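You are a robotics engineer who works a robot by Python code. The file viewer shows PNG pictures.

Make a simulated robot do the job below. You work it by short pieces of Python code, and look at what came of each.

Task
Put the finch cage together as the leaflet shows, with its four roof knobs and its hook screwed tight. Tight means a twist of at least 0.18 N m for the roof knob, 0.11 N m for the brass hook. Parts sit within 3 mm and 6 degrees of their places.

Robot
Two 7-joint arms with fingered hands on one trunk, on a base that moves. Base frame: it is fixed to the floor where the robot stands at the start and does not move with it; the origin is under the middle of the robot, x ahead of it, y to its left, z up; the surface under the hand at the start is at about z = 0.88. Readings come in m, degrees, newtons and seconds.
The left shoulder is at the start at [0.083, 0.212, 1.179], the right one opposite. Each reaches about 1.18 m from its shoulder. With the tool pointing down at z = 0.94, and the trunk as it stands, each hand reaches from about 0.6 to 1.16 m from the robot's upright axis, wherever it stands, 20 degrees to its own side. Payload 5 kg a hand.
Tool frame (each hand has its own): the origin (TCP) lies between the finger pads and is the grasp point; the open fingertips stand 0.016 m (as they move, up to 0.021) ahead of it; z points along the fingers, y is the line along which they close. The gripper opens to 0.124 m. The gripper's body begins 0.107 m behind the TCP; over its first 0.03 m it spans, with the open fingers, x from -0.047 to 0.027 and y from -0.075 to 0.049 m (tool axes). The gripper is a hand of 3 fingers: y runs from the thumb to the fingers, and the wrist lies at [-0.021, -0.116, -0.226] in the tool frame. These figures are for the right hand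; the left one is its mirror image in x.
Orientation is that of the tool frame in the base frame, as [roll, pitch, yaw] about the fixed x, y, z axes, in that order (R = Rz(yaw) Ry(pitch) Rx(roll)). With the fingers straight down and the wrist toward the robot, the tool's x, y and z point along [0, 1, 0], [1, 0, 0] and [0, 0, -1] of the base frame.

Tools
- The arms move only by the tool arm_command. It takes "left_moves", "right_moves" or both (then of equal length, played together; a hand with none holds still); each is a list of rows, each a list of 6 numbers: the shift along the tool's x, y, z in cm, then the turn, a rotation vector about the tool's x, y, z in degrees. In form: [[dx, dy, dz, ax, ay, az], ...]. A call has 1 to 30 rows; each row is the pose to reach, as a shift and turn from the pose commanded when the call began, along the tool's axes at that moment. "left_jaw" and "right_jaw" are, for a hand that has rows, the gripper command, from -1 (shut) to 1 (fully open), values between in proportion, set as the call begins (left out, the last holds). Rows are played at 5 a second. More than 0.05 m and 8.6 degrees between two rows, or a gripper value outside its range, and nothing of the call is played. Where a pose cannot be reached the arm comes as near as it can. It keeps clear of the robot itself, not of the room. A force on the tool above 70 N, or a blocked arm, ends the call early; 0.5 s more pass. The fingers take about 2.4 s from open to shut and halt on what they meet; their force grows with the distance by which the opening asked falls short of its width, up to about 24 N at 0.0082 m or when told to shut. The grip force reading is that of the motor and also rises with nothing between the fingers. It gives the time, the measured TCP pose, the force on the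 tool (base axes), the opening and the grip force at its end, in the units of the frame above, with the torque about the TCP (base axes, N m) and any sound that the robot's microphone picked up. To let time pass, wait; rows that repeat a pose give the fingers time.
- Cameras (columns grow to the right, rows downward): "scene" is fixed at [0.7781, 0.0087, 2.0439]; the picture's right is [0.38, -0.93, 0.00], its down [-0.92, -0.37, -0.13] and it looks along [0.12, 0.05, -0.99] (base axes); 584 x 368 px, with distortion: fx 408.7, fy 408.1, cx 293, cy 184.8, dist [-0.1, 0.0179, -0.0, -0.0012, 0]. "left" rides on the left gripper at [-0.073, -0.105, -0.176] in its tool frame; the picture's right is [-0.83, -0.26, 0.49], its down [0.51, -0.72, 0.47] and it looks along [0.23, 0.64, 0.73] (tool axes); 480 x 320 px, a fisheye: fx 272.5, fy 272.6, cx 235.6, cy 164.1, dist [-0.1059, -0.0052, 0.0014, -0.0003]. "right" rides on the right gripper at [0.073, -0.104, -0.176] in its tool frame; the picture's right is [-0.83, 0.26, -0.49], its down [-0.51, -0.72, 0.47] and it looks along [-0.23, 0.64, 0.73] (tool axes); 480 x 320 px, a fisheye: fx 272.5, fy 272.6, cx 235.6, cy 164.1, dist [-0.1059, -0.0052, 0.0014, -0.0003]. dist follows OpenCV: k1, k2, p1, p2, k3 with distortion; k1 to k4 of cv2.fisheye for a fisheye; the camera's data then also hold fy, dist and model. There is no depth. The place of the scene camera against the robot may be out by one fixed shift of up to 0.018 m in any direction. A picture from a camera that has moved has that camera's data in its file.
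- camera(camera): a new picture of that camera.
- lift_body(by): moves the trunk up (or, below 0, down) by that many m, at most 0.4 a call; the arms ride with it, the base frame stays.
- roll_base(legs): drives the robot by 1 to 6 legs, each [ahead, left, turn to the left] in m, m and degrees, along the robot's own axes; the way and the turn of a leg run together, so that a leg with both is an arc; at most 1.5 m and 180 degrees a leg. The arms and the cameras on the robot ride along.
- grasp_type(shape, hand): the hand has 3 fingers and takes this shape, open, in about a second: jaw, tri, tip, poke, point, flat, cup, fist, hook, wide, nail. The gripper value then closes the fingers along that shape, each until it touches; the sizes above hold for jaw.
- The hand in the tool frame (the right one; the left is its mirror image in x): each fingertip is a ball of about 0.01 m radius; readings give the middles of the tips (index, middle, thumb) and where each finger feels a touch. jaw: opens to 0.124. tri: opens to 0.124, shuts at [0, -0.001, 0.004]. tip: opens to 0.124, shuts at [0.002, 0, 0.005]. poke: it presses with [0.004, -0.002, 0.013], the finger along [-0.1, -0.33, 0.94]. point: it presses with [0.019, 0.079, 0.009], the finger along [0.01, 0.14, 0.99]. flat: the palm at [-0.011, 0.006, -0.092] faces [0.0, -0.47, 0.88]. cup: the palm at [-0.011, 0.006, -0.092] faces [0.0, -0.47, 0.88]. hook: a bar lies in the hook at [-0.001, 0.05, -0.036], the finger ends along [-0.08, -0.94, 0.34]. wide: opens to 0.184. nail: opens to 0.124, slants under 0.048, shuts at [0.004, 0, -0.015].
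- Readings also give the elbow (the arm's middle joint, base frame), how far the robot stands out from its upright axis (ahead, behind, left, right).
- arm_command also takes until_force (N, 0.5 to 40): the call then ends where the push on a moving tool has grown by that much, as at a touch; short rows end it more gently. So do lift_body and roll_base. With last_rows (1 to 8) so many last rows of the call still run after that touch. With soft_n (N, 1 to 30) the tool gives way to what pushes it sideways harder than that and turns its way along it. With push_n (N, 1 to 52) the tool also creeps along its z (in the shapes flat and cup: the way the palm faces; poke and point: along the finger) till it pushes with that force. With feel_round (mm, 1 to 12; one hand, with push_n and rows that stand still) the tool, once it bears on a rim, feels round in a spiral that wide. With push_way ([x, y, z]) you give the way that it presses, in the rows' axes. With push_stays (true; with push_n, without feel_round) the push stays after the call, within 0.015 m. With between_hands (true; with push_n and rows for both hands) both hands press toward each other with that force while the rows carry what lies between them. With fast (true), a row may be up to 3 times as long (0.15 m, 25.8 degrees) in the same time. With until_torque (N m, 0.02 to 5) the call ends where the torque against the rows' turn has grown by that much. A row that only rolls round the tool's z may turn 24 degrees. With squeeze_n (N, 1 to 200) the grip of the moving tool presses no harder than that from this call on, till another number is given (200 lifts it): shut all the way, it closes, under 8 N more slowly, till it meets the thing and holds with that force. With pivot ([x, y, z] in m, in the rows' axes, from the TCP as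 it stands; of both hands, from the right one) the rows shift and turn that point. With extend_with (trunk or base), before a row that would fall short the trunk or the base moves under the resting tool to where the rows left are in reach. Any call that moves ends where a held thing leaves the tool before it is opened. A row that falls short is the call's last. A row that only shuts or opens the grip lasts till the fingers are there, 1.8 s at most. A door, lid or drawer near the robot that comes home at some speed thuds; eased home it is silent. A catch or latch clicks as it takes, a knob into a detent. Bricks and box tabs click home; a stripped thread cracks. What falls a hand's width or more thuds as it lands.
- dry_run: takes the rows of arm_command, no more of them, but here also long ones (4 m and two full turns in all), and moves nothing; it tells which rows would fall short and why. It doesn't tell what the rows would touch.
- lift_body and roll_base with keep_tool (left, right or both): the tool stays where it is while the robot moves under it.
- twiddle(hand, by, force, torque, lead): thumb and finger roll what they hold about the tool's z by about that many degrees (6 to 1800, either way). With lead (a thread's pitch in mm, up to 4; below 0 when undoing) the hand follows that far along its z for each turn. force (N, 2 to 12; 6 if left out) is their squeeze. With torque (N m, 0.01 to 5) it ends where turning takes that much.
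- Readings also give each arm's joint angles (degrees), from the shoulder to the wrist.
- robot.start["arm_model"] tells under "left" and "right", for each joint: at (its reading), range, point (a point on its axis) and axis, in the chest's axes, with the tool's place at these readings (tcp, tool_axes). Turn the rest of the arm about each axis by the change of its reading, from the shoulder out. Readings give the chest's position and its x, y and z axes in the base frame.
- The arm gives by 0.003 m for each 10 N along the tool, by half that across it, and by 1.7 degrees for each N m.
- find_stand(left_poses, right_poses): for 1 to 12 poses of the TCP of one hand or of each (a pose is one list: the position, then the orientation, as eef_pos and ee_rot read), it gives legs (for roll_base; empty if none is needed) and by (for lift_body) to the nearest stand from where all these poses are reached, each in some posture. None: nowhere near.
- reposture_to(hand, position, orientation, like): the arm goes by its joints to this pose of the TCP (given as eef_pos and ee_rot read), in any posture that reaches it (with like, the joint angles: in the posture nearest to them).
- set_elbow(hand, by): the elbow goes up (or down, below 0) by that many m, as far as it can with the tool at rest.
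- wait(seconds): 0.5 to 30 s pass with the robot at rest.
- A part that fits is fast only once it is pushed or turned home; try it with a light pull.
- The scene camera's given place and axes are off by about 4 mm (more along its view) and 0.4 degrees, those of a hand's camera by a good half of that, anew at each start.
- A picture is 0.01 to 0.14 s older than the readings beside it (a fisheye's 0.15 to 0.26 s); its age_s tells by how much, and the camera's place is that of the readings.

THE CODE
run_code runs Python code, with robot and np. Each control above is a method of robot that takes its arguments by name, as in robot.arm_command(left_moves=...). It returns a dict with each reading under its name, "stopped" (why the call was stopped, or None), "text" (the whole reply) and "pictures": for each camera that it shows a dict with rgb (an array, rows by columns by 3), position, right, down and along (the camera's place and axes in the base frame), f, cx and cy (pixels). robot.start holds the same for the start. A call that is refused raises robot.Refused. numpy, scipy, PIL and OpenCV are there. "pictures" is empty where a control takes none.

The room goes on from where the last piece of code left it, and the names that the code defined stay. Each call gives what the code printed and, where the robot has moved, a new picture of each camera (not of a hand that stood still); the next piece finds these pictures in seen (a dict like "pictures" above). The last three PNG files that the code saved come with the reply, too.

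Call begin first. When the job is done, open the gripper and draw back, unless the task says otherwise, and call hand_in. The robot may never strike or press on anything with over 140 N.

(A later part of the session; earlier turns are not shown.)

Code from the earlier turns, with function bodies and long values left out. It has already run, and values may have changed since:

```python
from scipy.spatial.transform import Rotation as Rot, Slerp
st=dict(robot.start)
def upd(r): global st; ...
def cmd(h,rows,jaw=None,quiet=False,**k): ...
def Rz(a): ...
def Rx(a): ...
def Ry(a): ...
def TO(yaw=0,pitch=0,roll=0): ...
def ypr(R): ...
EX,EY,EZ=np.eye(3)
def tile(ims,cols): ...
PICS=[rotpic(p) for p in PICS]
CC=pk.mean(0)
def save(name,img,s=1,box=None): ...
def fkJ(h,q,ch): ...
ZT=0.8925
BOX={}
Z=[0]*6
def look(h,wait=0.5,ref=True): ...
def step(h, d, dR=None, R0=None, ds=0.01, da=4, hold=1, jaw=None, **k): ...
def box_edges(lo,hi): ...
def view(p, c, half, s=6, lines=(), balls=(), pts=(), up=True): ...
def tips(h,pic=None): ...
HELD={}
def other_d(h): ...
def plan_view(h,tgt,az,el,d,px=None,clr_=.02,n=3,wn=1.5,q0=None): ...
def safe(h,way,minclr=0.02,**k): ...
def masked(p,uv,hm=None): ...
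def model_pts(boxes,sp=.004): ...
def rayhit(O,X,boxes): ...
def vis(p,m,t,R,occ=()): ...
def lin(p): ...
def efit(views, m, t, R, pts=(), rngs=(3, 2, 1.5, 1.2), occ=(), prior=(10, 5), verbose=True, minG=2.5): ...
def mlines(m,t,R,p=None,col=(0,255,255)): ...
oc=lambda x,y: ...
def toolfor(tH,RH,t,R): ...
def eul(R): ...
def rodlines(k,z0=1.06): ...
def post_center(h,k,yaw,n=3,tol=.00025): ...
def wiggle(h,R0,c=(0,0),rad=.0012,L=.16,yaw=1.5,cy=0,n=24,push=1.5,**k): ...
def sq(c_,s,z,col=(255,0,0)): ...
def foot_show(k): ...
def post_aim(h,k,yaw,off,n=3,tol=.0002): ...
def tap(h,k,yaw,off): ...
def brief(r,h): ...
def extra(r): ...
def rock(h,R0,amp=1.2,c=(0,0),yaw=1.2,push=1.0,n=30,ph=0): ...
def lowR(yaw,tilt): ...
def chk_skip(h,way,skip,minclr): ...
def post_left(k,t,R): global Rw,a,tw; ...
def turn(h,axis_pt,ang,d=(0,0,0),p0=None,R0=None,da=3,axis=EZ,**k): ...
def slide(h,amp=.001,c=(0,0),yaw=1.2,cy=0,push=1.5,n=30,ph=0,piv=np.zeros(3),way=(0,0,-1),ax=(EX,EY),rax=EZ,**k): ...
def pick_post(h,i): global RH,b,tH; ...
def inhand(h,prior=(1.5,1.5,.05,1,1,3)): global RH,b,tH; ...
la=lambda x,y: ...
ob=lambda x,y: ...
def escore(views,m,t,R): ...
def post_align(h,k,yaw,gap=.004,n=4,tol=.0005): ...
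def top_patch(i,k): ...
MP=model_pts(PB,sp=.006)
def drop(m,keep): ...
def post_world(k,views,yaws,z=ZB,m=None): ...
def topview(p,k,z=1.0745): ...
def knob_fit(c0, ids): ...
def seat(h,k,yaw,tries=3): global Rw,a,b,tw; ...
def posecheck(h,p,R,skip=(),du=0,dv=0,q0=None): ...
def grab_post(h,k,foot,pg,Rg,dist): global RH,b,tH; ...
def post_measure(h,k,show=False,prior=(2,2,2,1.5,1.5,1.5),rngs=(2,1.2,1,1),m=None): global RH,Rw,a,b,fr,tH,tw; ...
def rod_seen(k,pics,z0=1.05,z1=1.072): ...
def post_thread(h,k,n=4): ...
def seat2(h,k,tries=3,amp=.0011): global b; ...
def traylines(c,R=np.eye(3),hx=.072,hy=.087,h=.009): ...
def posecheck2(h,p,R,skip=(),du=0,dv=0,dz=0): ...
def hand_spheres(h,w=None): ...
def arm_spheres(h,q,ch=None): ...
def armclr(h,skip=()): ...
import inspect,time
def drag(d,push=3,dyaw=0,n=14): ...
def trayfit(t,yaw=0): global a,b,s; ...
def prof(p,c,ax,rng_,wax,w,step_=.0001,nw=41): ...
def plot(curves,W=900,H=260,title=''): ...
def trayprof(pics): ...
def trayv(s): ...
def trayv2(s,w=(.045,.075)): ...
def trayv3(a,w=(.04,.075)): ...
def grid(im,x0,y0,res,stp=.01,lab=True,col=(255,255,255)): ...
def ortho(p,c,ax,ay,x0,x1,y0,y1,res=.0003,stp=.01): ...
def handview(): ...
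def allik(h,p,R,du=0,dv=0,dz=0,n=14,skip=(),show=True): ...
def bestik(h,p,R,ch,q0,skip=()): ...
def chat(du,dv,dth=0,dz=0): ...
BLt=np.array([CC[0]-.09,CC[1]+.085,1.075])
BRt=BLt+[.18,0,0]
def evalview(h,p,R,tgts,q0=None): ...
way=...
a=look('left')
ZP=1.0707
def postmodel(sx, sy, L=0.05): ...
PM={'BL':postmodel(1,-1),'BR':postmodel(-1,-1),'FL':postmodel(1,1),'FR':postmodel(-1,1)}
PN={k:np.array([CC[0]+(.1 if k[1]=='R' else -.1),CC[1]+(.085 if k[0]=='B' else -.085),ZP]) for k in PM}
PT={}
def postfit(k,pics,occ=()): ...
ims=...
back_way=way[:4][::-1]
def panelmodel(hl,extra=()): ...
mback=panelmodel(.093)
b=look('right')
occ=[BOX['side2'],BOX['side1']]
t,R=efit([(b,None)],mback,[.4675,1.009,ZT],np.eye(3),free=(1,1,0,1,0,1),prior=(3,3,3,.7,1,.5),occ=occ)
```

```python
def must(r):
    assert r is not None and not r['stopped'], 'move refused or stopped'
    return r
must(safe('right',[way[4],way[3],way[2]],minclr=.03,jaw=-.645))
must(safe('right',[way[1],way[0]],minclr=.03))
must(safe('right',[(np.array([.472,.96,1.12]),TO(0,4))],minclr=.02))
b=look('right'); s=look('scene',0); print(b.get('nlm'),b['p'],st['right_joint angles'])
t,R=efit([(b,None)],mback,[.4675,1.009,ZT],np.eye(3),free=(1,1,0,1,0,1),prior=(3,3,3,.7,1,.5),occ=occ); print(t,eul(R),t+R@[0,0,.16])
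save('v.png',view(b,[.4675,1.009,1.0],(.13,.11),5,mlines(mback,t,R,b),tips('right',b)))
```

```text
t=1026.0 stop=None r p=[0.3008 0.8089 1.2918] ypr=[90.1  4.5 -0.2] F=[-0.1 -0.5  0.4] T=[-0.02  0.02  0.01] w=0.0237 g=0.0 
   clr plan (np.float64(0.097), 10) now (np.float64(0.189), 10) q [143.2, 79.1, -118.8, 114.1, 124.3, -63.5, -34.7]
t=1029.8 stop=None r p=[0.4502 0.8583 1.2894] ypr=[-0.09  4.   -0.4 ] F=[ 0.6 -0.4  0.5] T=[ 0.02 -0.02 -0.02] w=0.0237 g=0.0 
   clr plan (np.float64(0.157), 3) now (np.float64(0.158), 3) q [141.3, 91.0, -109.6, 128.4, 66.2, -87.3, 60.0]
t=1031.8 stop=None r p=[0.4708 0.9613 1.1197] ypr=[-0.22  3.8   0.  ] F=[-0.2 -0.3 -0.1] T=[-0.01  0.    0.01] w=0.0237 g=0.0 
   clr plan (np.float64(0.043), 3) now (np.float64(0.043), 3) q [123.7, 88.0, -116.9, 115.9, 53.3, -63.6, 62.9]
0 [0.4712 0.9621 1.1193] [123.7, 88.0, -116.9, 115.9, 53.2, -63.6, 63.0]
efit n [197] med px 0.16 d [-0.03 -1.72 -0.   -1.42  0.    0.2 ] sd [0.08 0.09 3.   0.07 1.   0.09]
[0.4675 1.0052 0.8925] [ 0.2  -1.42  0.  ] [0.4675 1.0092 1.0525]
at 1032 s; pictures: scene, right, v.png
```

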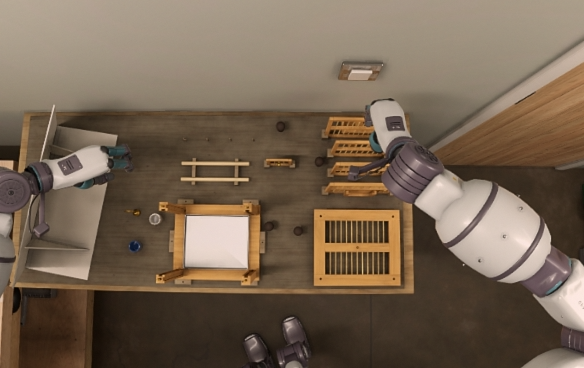

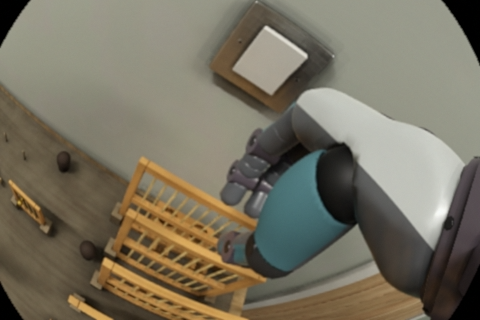

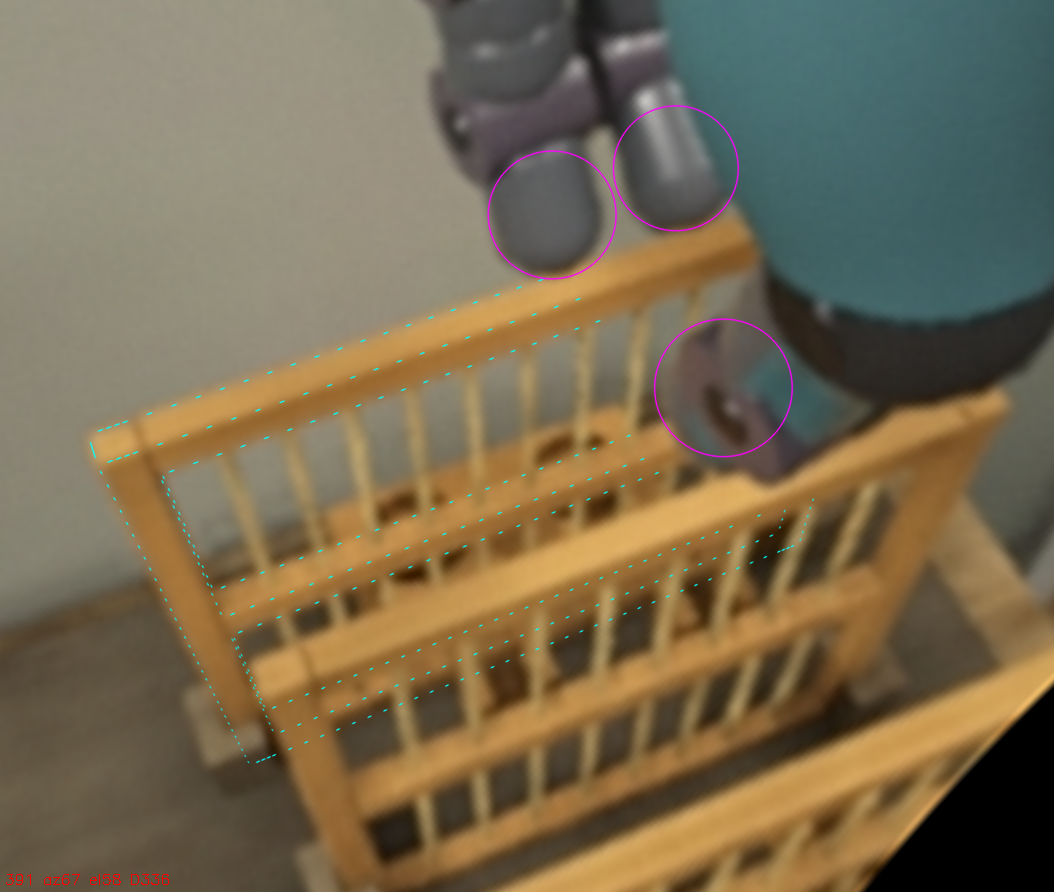

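```python
Rg=TO(0,4)
r=step('right',np.array([.472,.985,1.085])-b['p'],Rg@b['R'].T,b['R'],ds=.01,quiet=True)
b=look('right')
r=must(step('right',np.array([.4705,1.006,1.080])-b['p'],Rg@b['R'].T,b['R'],ds=.003,until_force=1.5))
b=look('right'); a=look('left',0); print(b['p'],ypr(b['R']),st['right_fingertips'])
t,R=efit([(b,None)],mback,t,R,free=(1,1,0,1,0,1),prior=(3,3,3,.7,1,.5),occ=occ); print(t,eul(R),t+R@[0,0,.16])
save('v.png',tile([view(b,[.4675,1.009,1.06],(.11,.08),4,mlines(mback,t,R,b),tips('right',b)),view(a,[.4675,1.02,1.1],(.1,.1),9,[],tips('right',b))],2))
```

```text
t=1036.3 stop=None r p=[0.4701 1.0058 1.0812] ypr=[-0.22  4.1  -0.  ] F=[-0.3  0.1 -0.6] T=[0.01 0.01 0.01] w=0.0237 g=0.1 
[0.4705 1.0061 1.081 ] [-0.21  4.17  0.01] [[0.0109, 0.0198, 0.0051], [-0.0123, 0.021, 0.005], [0.0001, -0.0208, 0.0043]]
efit n [247] med px 0.15 d [-0.6  -1.02 -0.   -0.2   0.   -0.16] sd [0.06 0.06 3.   0.07 1.   0.06]
[0.4669 1.0039 0.8925] [ 0.04 -1.62  0.  ] [0.4669 1.0084 1.0525]
at 1037 s; pictures: scene, right, v.png
```

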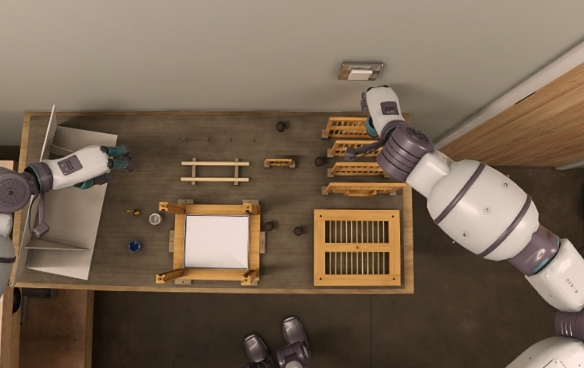

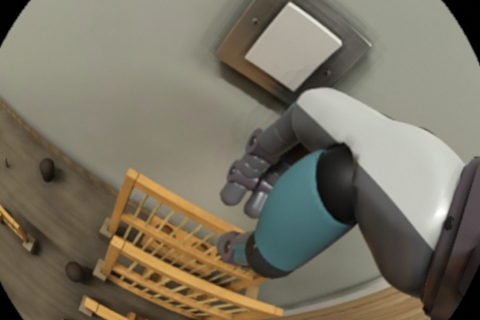

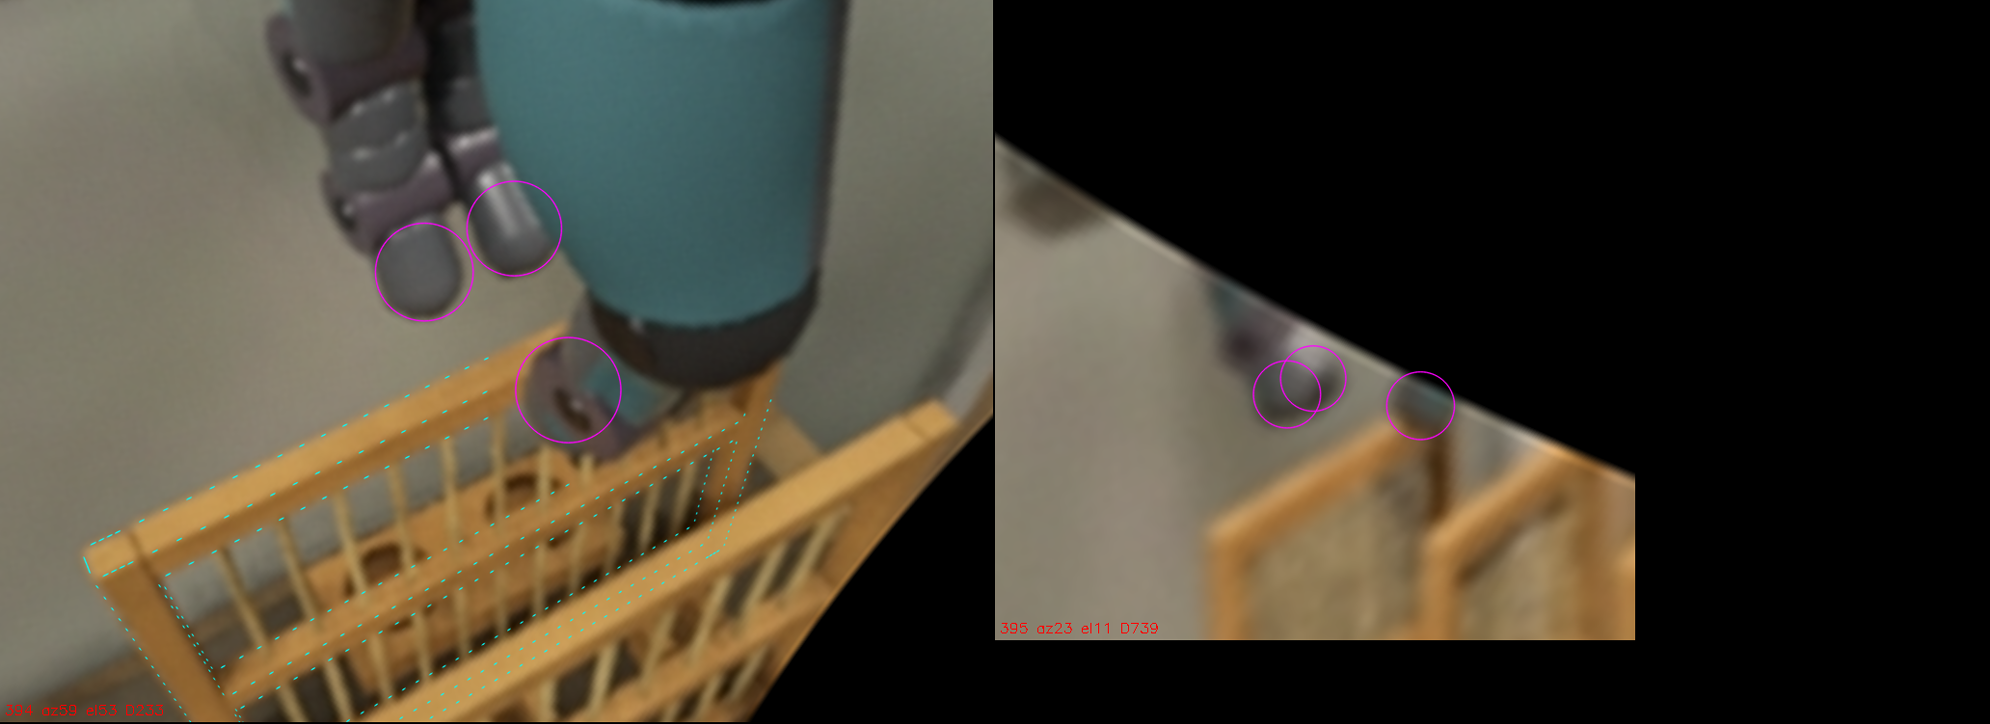

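```python
Rg=TO(0,2.5)
r=must(step('right',np.array([.4675,1.0062,1.0563])-b['p'],Rg@b['R'].T,b['R'],ds=.003,until_force=1.5))
b=look('right'); print(b['p'],ypr(b['R']))
save('v0.png',view(b,[.4675,1.009,1.05],(.11,.08),4,mlines(mback,t,R,b),tips('right',b)))
```

```text
t=1039.0 stop=None r p=[0.4671 1.0061 1.0564] ypr=[-0.11  2.6  -0.2 ] F=[-0.2  0.5  0.4] T=[ 0.03 -0.   -0.01] w=0.0237 g=0.0 
[0.467  1.0059 1.0561] [-0.09  2.62 -0.07]
at 1040 s; pictures: scene, right, v0.png
```

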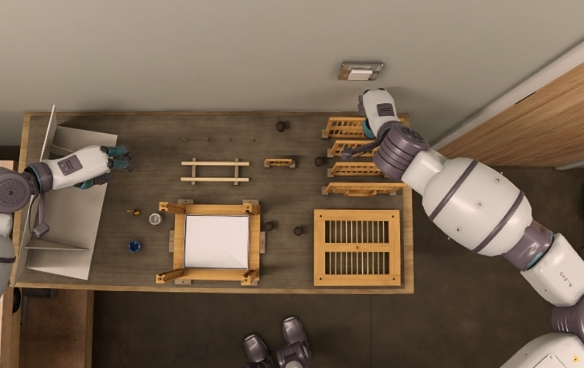

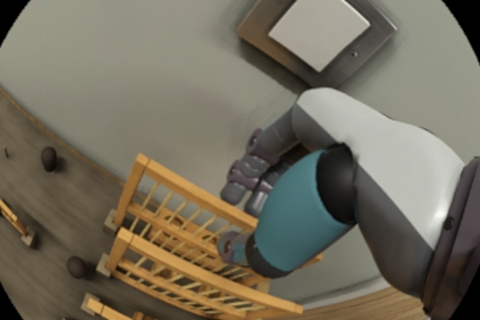

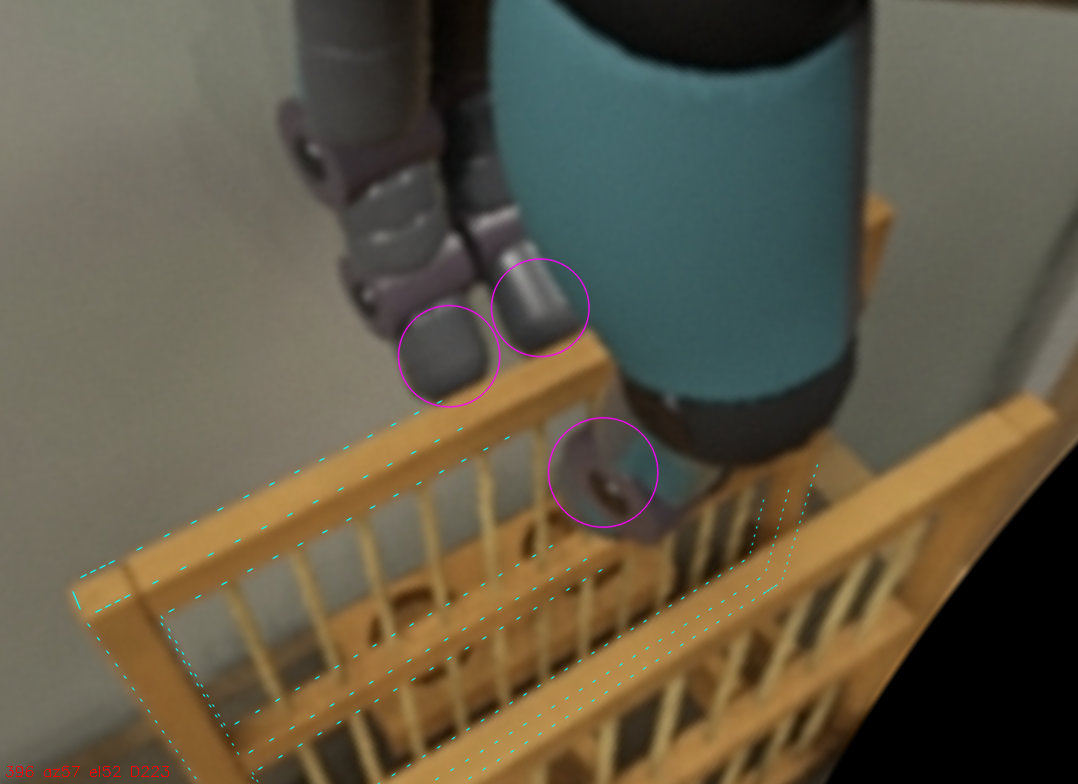

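```python
r=cmd('right',[Z]*8,jaw=-1,squeeze_n=18); print(st['right_fingertips'])
b=look('right',0); print(b['p'],ypr(b['R']))
t,R=efit([(b,None)],mback,t+[0,0,0],np.eye(3),free=(1,1,0,1,0,1),prior=(3,3,3,.7,1,.5),occ=occ); print(t,eul(R),t+R@[0,0,.16])
save('v0.png',view(b,[.4675,1.009,1.05],(.11,.08),4,mlines(mback,t,R,b),tips('right',b)))
```

```text
t=1042.1 stop=None r p=[0.4671 1.0062 1.0563] ypr=[-0.12  2.7   0.  ] F=[-0.3  0.6  0.7] T=[ 0.02 -0.01  0.06] w=0.0045 g=17.7 left_mean force: [-0.12, -0.13, -0.06] | right_mean force: [0.09, 0.03, 0.34] | right_touch: [[0.0115, 0.0018, 0.0047], [-0.0117, 0.0018, 0.0033], [-0.0003, -0.0055, 0.0032]]
[[0.012, 0.0092, 0.0037], [-0.0116, 0.0086, 0.0035], [0.0, -0.0139, 0.0034]]
[0.467  1.006  1.0559] [-0.14  2.69 -0.03]
efit n [191] med px 0.12 d [-0.36 -0.64 -0.    0.71  0.   -0.09] sd [0.06 0.07 3.   0.06 1.   0.04]
[0.4665 1.0043 0.8925] [-0.09  0.71  0.  ] [0.4665 1.0023 1.0525]
at 1042 s; pictures: scene, right, v0.png
```

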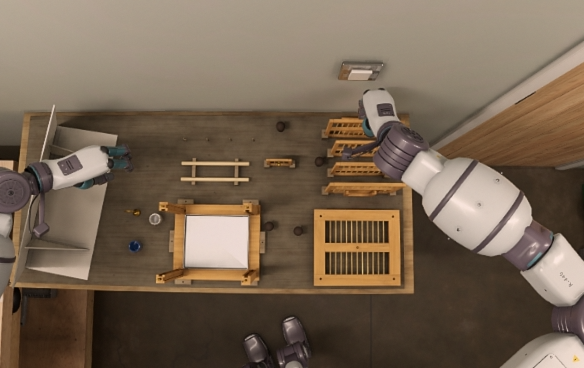

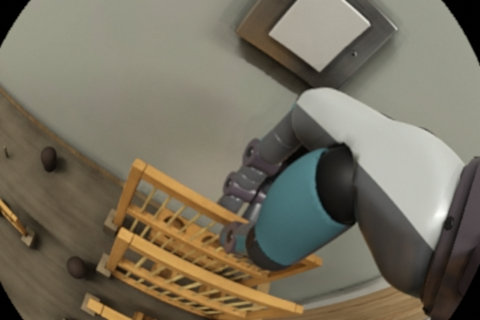

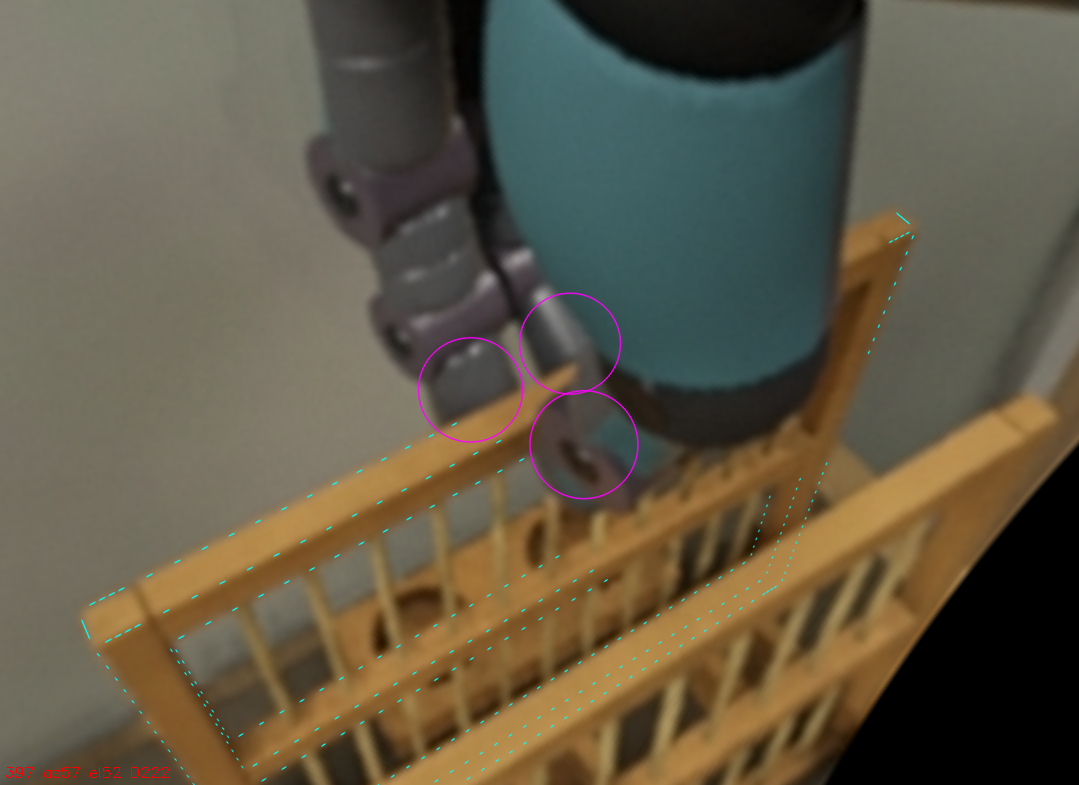

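```python
for ids in([397],[391],[394],[396],[391,394,396]):
    t1,R1=efit([(PICS[i],None) for i in ids],mback,t+([0,0,0]),(R if ids==[397] else Rx(-1.5)),free=(1,1,1,1,0,1),prior=(3,3,3,.7,1,.5),occ=occ,verbose=False); print(ids,t1,eul(R1),t1+R1@[0,0,.165])
t1,R1=efit([(PICS[i],None) for i in (384,385,391,394,396)],mback,t,Rx(-1.5),free=(1,1,1,1,0,1),prior=(3,3,3,.7,1,.5),occ=occ); print(t1,eul(R1),t1+R1@[0,0,.165])
save('v.png',ortho(b,[.4665,1.0002,1.0575],EX,-EZ,-.105,.105,-.02,.1,.0002))
```

```text
[397] [0.4665 1.0043 0.8928] [-0.07  0.76  0.  ] [0.4665 1.0021 1.0578]
[391] [0.4677 1.004  0.8964] [ 0.26 -0.88 -0.  ] [0.4677 1.0066 1.0614]
[394] [0.4669 1.004  0.893 ] [ 0.04 -1.47 -0.  ] [0.4669 1.0082 1.0579]
[396] [0.4662 1.004  0.8927] [ 0.17 -1.34 -0.  ] [0.4662 1.0079 1.0577]
[391, 394, 396] [0.4671 1.0037 0.8961] [ 0.18 -0.93 -0.  ] [0.467  1.0063 1.061 ]
efit n [300, 235, 205, 227, 148] med px 0.31 d [ 0.47 -0.31  1.42 -0.09  0.    0.49] sd [0.04 0.07 0.14 0.05 1.   0.04]
[0.467  1.0038 0.894 ] [ 0.49 -1.59  0.  ] [0.467  1.0084 1.0589]
at 1042 s; pictures: v.png
```

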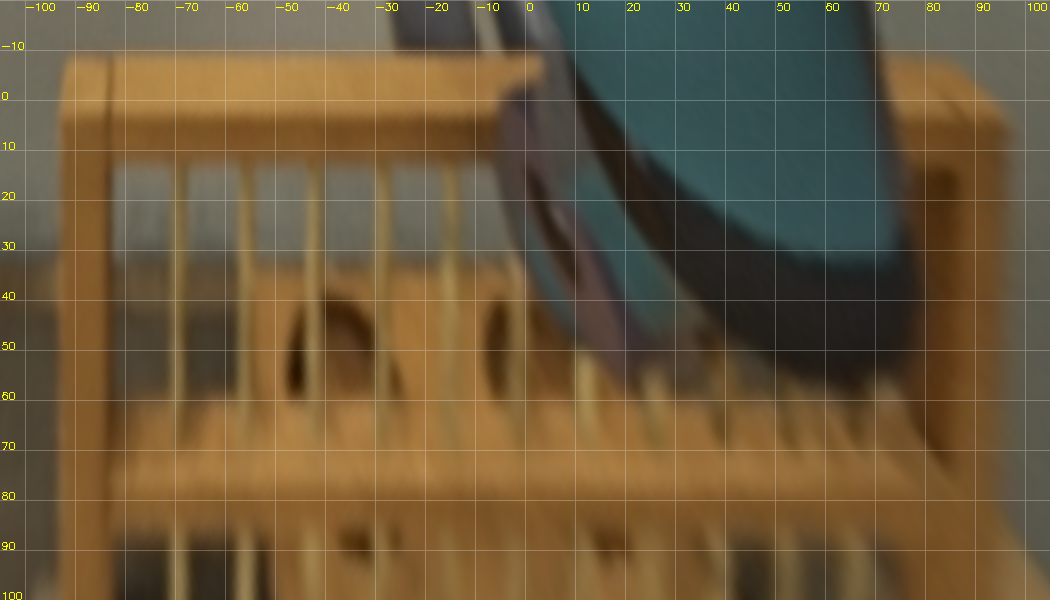

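```python
def inhand(pic,t,R): return pic['R'].T@(t-pic['p']),pic['R'].T@R
def hfit(h,m,tH,RH,pics,occ=(),**k):
    # pics[0] is the holding hand's picture; others are fixed in the world
    p0=pics[0]; tw,Rw=p0['p']+p0['R']@tH,p0['R']@RH
    tw,Rw=efit([(p,None) for p in pics],m,tw,Rw,occ=occ,**k); tH,RH=inhand(p0,tw,Rw)
    return tH,RH,tw,Rw
tH,RH=inhand(b,t,R); print(tH,tH+RH@[0,0,.16]); R00=RH.copy()
r=must(step('right',[0,0,.03],ds=.004,hold=3))
b=look('right',.5)
tH,RH,tw,Rw=hfit('right',mback,tH,RH,[b],occ=occ,rngs=(5,3,2,1.5,1.2)); print(tw,eul(Rw),tH+RH@[0,0,.16])
save('v0.png',view(b,tw+[0,0,.1],(.12,.11),4,mlines(mback,tw,Rw,b),tips('right',b)))
```

```text
[ 0.0006 -0.0094  0.1631] [ 0.0005 -0.0038  0.0032]
t=1044.4 stop=None r p=[0.4682 1.0051 1.0874] ypr=[-0.12  2.7   0.  ] F=[-0.7  0.3 -1.3] T=[-0.02  0.02  0.02] w=0.0044 g=18.2 left_mean force: [-0.37, -0.17, -0.16] | right_mean force: [-0.08, -0.16, -0.29] | right_touch: [[0.0117, 0.002, 0.0053], [-0.0124, 0.0006, 0.0036], [0.0002, -0.0055, 0.0034]]
efit n [281] med px 0.27 d [ 0.98 -1.22 -0.95 -1.27 -0.6  -0.8 ] sd [0.07 0.13 0.32 0.05 0.08 0.08]
[0.4691 1.0007 0.9222] [-0.93 -0.57 -0.6 ] [ 0.0003 -0.0034  0.0042]
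at 1045 s; pictures: scene, right, v0.png
```

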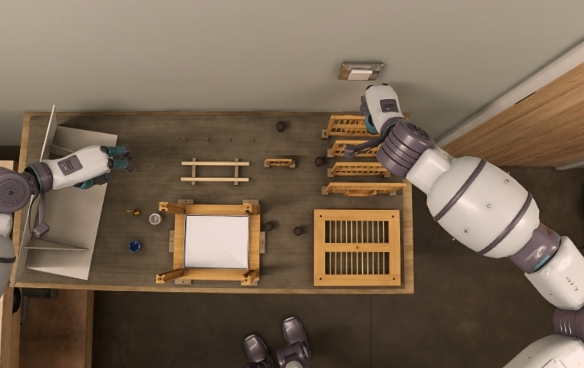

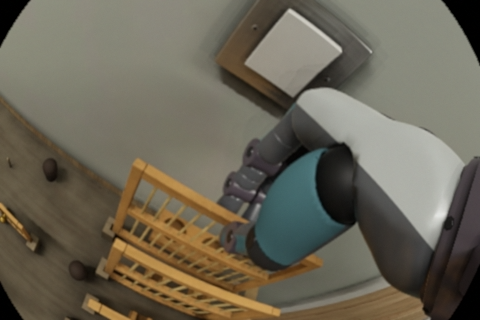

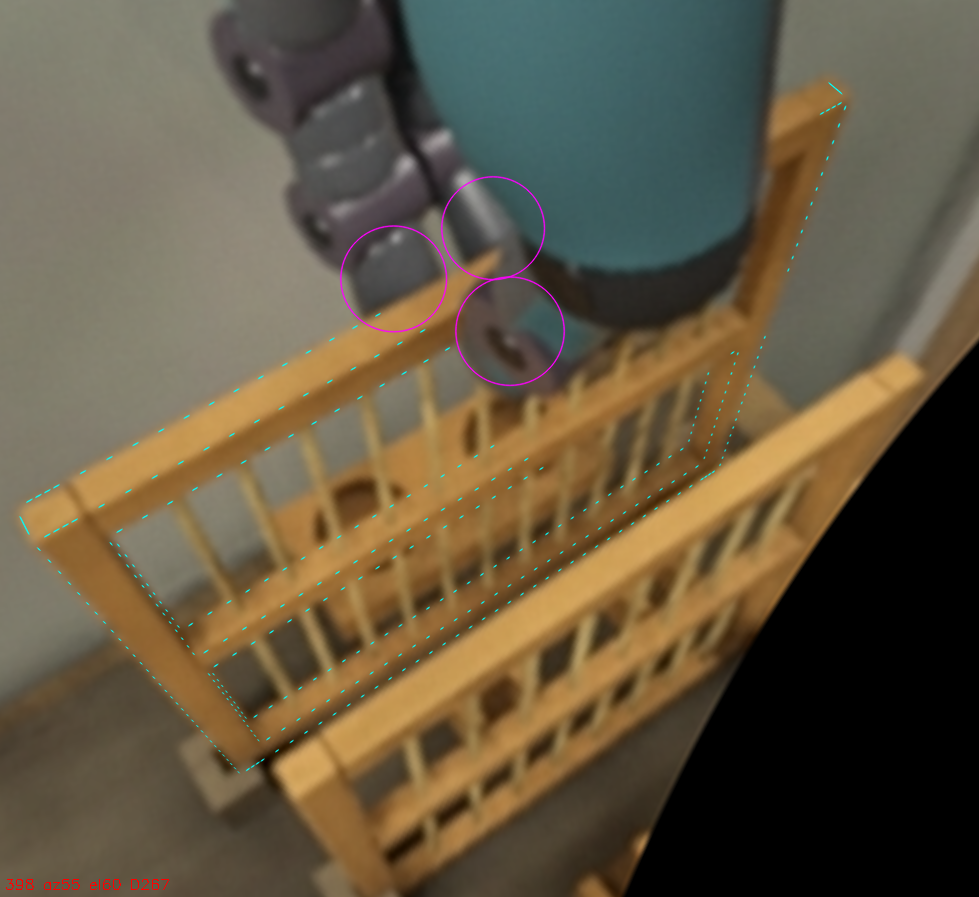

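```python
BOX.pop('back')
must(step('right',[0.004,-.008,.02],ds=.005,hold=0,quiet=True))
must(step('right',[0.01,-.004,.16],ds=.012,until_force=3))
HELD['right']=(np.array([tH+RH@[x,y,z] for x in(-.085,0,.085) for y,z in((0,.008),(0,.08),(0,.157),(.025,.05))]),np.full(12,.015))
must(safe('right',way[:3],minclr=.03,ds=.015,da=4))
b=look('right',.5); tH,RH,tw,Rw=hfit('right',mback,tH,RH,[b],rngs=(5,3,2,1.5,1.2)); print(tw,eul(Rw),tH+RH@[0,0,.16],st['right_joint angles'])
save('v0.png',view(b,tw+[0,0,.1],(.12,.11),4,mlines(mback,tw,Rw,b),tips('right',b)))
```

```text
t=1053.2 stop=None r p=[0.4825 0.9937 1.2657] ypr=[-0.12  2.7   0.  ] F=[-0.1  0.3 -1.4] T=[-0.01 -0.02 -0.01] w=0.0043 g=17.5 right_touch: [[0.0117, 0.0014, 0.0037], [-0.0137, 0.0018, 0.0041], [-0.0001, -0.0054, 0.0028]]
t=1061.2 stop=None r p=[0.3005 0.8098 1.2889] ypr=[90.29  4.1  -0.2 ] F=[ 0.4 -0.4 -1.2] T=[0.   0.01 0.02] w=0.0034 g=18.3 right_touch: [[0.0118, 0.0027, 0.0046], [-0.0127, 0.0021, 0.0057], [0.0004, -0.0059, 0.0046]]
   clr plan (np.float64(0.049), 5) now (np.float64(0.188), 10) q [127.5, 79.6, -103.3, 113.5, 121.8, -65.4, -33.7]
efit n [243] med px 0.2 d [ 0.34 -2.84  1.07 -2.13 -0.01  1.65] sd [0.13 0.05 0.29 0.05 0.05 0.07]
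[0.2999 0.8067 1.1254] [91.1   0.97  1.39] [ 0.0003 -0.0037  0.0031] [127.5, 79.6, -103.3, 113.5, 121.8, -65.4, -33.6]
at 1062 s; pictures: scene, right, v0.png
```

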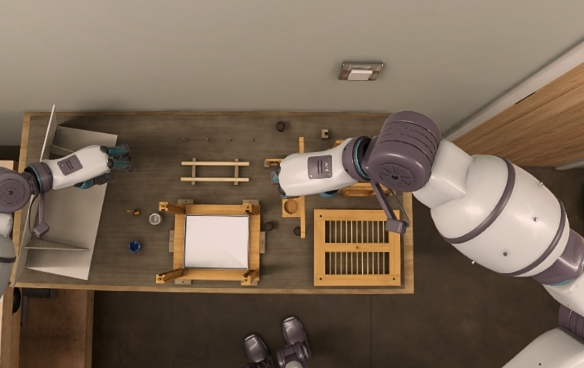

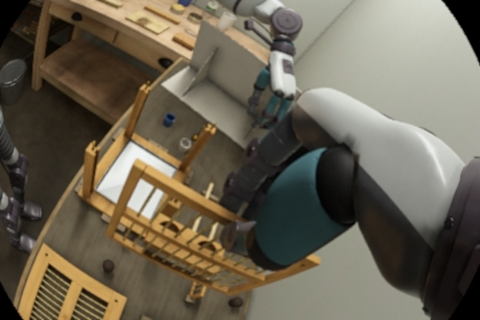

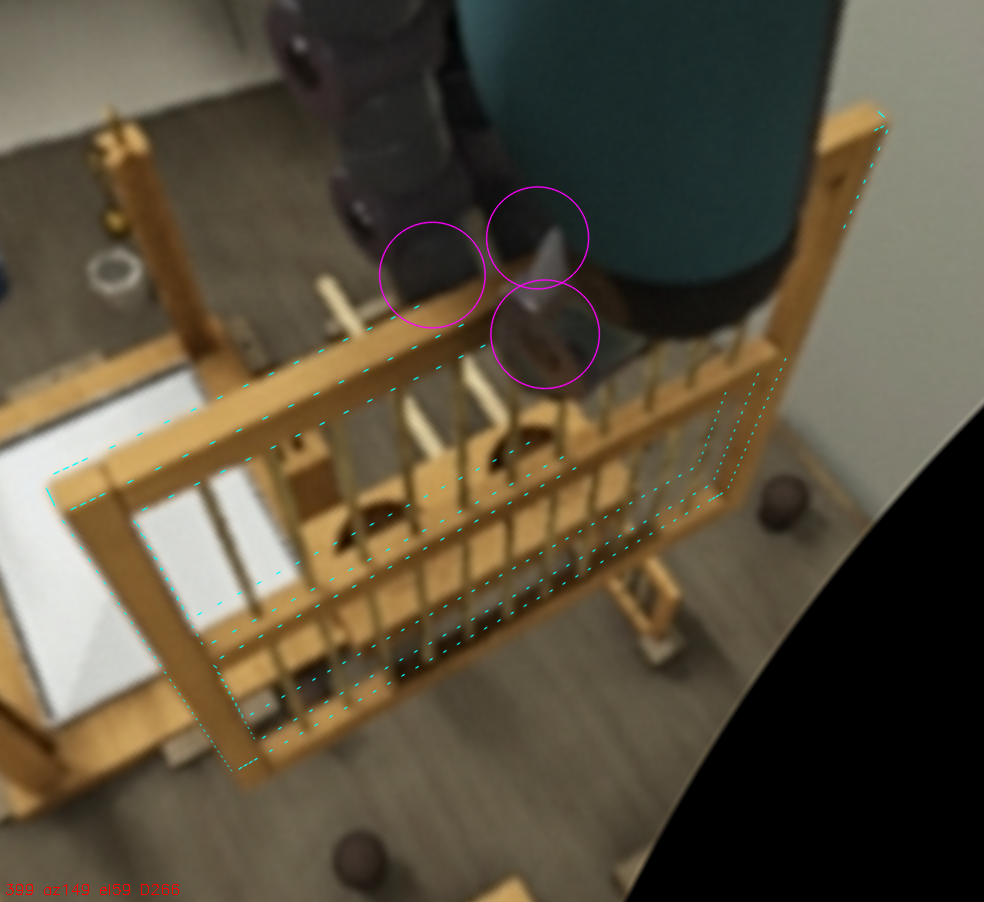

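```python
def hfit2(m,tH,RH,pics,occ=(),piv=(0,0,.16),sw=np.arange(-8,8.1,1),ro=np.arange(-3,3.1,1),verbose=True,**k):
    p0=pics[0]; tw,Rw=p0['p']+p0['R']@tH,p0['R']@RH; piv=np.array(piv); c=tw+Rw@piv; V=[(p,None) for p in pics]; sc=[]
    for a_ in sw:
        for r_ in ro:
            R1=Rw@Rx(a_)@Ry(r_); sc.append((escore(V,m,c-R1@piv,R1),a_,r_))
    sc.sort(reverse=True); best=None
    for _,a_,r_ in sc[:3]:
        R1=Rw@Rx(a_)@Ry(r_); t2,R2=efit(V,m,c-R1@piv,R1,occ=occ,verbose=False,**k); s2=escore(V,m,t2,R2)
        if best is None or s2>best[0]: best=(s2,t2,R2)
    _,tw,Rw=best; tH,RH=inhand(p0,tw,Rw)
    if verbose: print('hfit2 score',round(best[0],1),'t',tw,'eul',eul(Rw),'rail in hand',(tH+RH@piv).round(4),'rel',np.degrees(Rot.from_matrix(R00.T@RH).as_rotvec()).round(2))
    return tH,RH,tw,Rw
t0_=time.time(); tH,RH,tw,Rw=hfit2(mback,tH,RH,[b]); print(time.time()-t0_)
save('v0.png',view(b,tw+[0,0,.1],(.12,.11),4,mlines(mback,tw,Rw,b),tips('right',b)))
```

```text
hfit2 score 1779.6 t [0.3078 0.8076 1.1244] eul [91.07 -2.09  1.08] rail in hand [ 0.0005 -0.0031  0.0042] rel [-4.32  1.23  0.75]
1.5864520072937012
at 1062 s; pictures: v0.png
```

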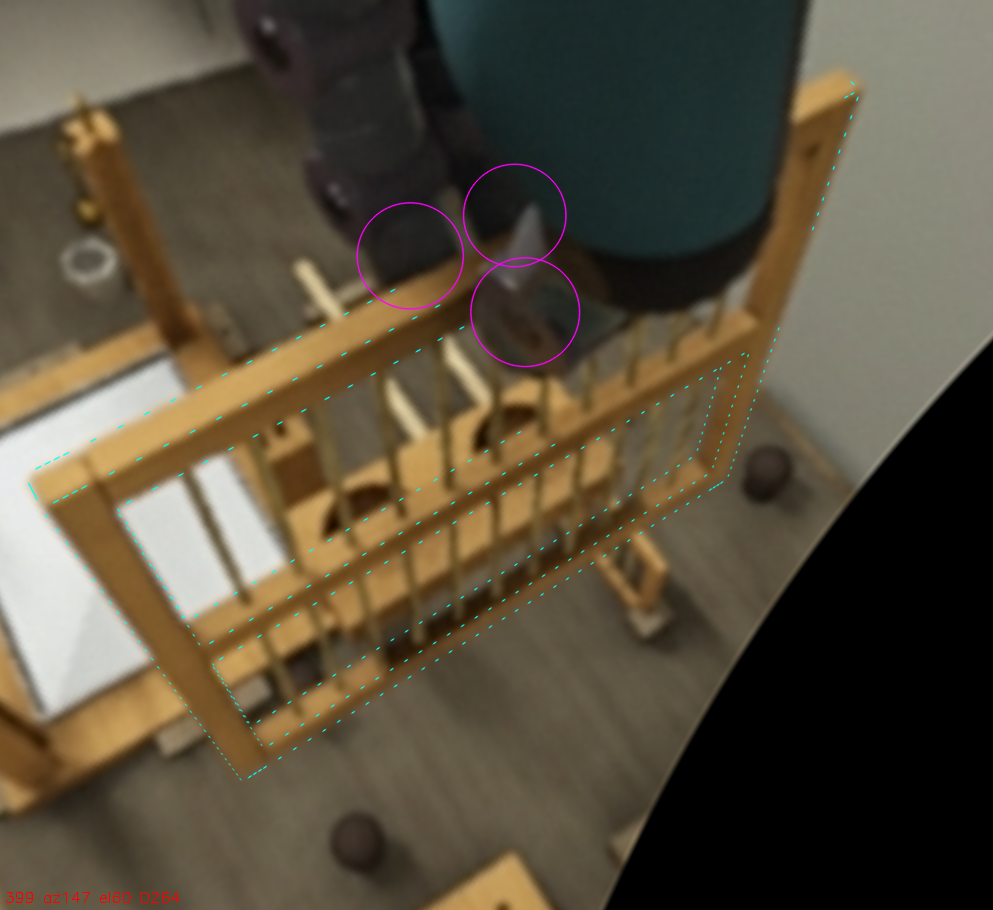

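```python
r=upd(robot.set_elbow(hand='right',by=.03)); print(st['right_joint angles'])
must(safe('right',[(np.array([.2,.795,1.29]),TO(135,6)),(np.array([CC[0],.784,1.28]),TO(179.2,6.5))],minclr=.03,ds=.015,da=4))
must(step('right',[0,0,-.012],quiet=True))
b=look('right',1); a=look('left',0); print(a.get('nlm'),b.get('nlm'))
tH,RH,tw,Rw=hfit2(mback,tH,RH,[b,a])
def showp(m,tw,Rw,ks=('BL','BR'),pics=None,half=.025):
    ims=[]
    for p in pics or (a,b):
        for k in ks:
            c=PN[k]+(CC-PN[k])*[.06,.06,0]+[0,0,.008]
            ims.append(view(p,c,half,9*np.linalg.norm(p['position']-c)/.26*.025/half,mlines(m,tw,Rw,p,(255,0,255))+mlines(PM[k],*PT[k],p)))
    return ims
save('v.png',tile(showp(mback,tw,Rw,half=.04),4))
save('v0.png',tile([view(p,tw+[0,0,.06],(.12,.13),3.5,mlines(mback,tw,Rw,p)) for p in(a,b)],2))
```

```text
[143.2, 78.4, -120.9, 113.5, 124.7, -62.6, -35.7]
t=1069.1 stop=None r p=[0.0769 0.7821 1.2805] ypr=[179.09   6.5   -0.1 ] F=[-0.6  1.1 -0.3] T=[ 0.02 -0.03 -0.02] w=0.0043 g=17.7 right_touch: [[0.0133, 0.0021, 0.0037], [-0.0125, 0.0016, 0.0042], [-0.0004, -0.0056, 0.0034]]
   clr plan (np.float64(0.089), 10) now (np.float64(0.094), 10) q [122.0, 33.8, -109.3, 82.3, 150.1, -100.0, -106.7]
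8 5
hfit2 score 2205.0 t [0.0796 0.7803 1.1023] eul [178.82   1.55   0.88] rail in hand [ 0.0004 -0.0029  0.0047] rel [-2.96  0.82 -0.24]
at 1071 s; pictures: scene, right, v.png, v0.png
```

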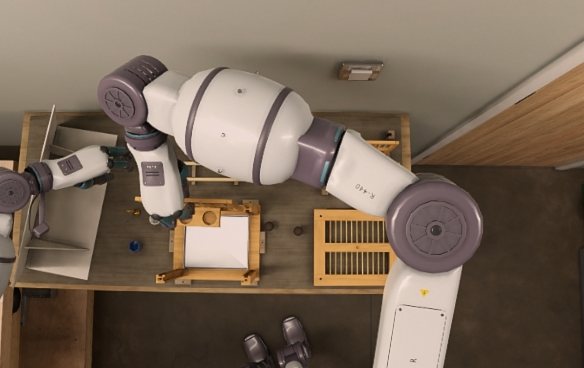

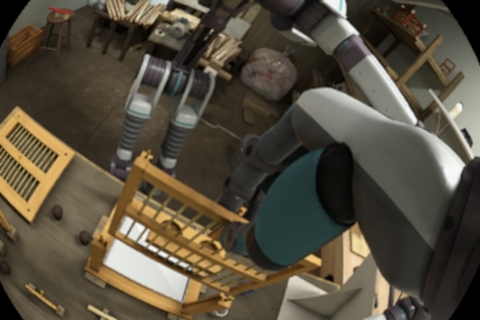

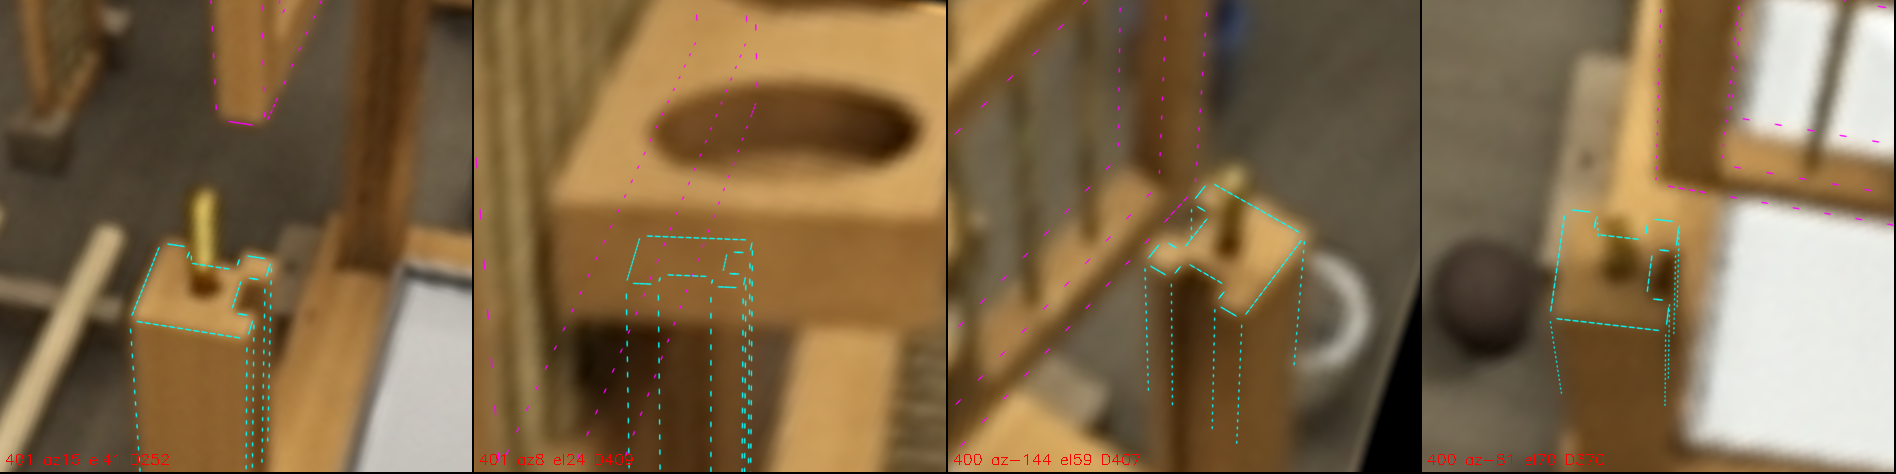

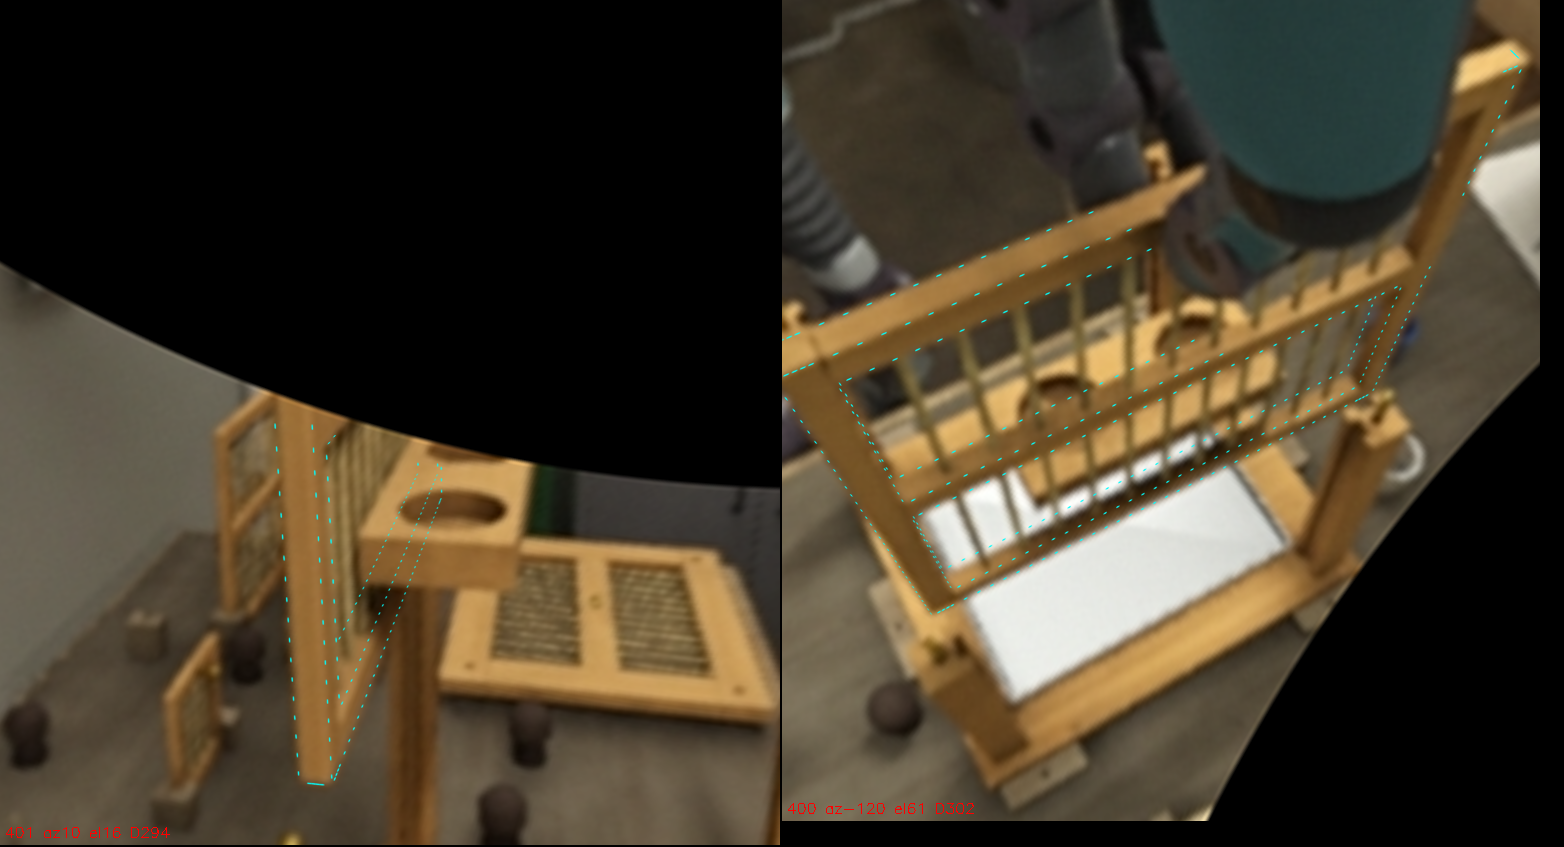

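```python
SHELF=([-.052,.004,.040],[.052,.048,.052])
mback=panelmodel(.093); mback['boxes']=mback['boxes']+[SHELF]
def meas(wait=.7):
    global a,b,tH,RH,tw,Rw
    if HAND=='right': b=look('right',wait); a=look('left',0); ps=[b,a]
    else: a=look('left',wait); b=look('right',0); ps=[a,b]
    tH,RH,tw,Rw=hfit2(MP,tH,RH,ps,sw=np.arange(-3,3.1,.75),ro=(-1,0,1),verbose=False,occ=OCC)
    c1,c2=tw+Rw@[HL,0,0],tw+Rw@[-HL,0,0]
    print(f'pic{ps[0]["id"]} eul',eul(Rw),'c+',((c1-G1)*1000).round(2),'c-',((c2-G2)*1000).round(2),'rail',((tH+RH@[0,0,.16])*1000).round(1),'rel',np.degrees(Rot.from_matrix(R00.T@RH).as_rotvec()).round(2),'lm',a.get('nlm'),b.get('nlm'))
def movep(t,R,**k):
    p0=b if HAND=='right' else a
    dR=R@Rw.T; pn=t+dR@(p0['p']-tw)
    return step(HAND,pn-p0['p'],dR,p0['R'],**k)
def gpose(h1,h2,dv1=0,dv2=0,du=0):
    # panel pose with the +x corner h1 and the -x corner h2 above the groove mouths
    x=(G1+[0,0,h1])-(G2+[0,0,h2]); n=np.cross(EZ,x); n/=np.linalg.norm(n); x=x+n*(dv1-dv2); x/=np.linalg.norm(x); y=np.cross(EZ,x); y/=np.linalg.norm(y)
    return (G1+G2)/2+[0,0,(h1+h2)/2]+n*(dv1+dv2)/2+x*du,np.stack([x,y,np.cross(x,y)],1)
HAND='right'; MP=mback; HL=.093; OCC=[]
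G1=PT['BL'][0]+PT['BL'][1]@[.0074,0,0]; G2=PT['BR'][0]+Rz(1)@[-.0074,0,0]; print(G1,G2,G2-G1)
meas(1); meas(.5)
must(movep(*gpose(.012,.017),ds=.003,da=1,quiet=True)); meas(1)
must(movep(*gpose(.005,.010),ds=.002,da=1,quiet=True)); meas(1)
save('v.png',tile(showp(MP,tw,Rw),4))
```

```text
[-0.0143  0.7869  1.0707] [0.1717 0.7865 1.0707] [ 0.186  -0.0005  0.    ]
pic402 eul [178.84   2.08   1.86] c+ [ 3.66 -5.94 29.23] c- [ 3.5  -9.01 35.27] rail [ 0.4 -3.3  4.1] rel [-2.43  1.81 -0.24] lm 7 5
pic404 eul [178.84   2.05   1.85] c+ [ 3.71 -6.01 29.09] c- [ 3.55 -9.1  35.1 ] rail [ 0.5 -3.2  4.3] rel [-2.46  1.8  -0.25] lm 8 5
pic406 eul [179.97   0.41   1.49] c+ [-0.07 -2.35 11.69] c- [-0.16 -1.93 16.53] rail [ 0.6 -2.9  4.8] rel [-2.32  1.5  -0.39] lm 5 6
pic408 eul [-179.96   -0.06    1.52] c+ [-0.16  0.04  4.84] c- [-0.25  0.61  9.78] rail [ 0.5 -2.9  4.7] rel [-2.29  1.52 -0.31] lm 5 6
at 1077 s; pictures: scene, right, v.png
```

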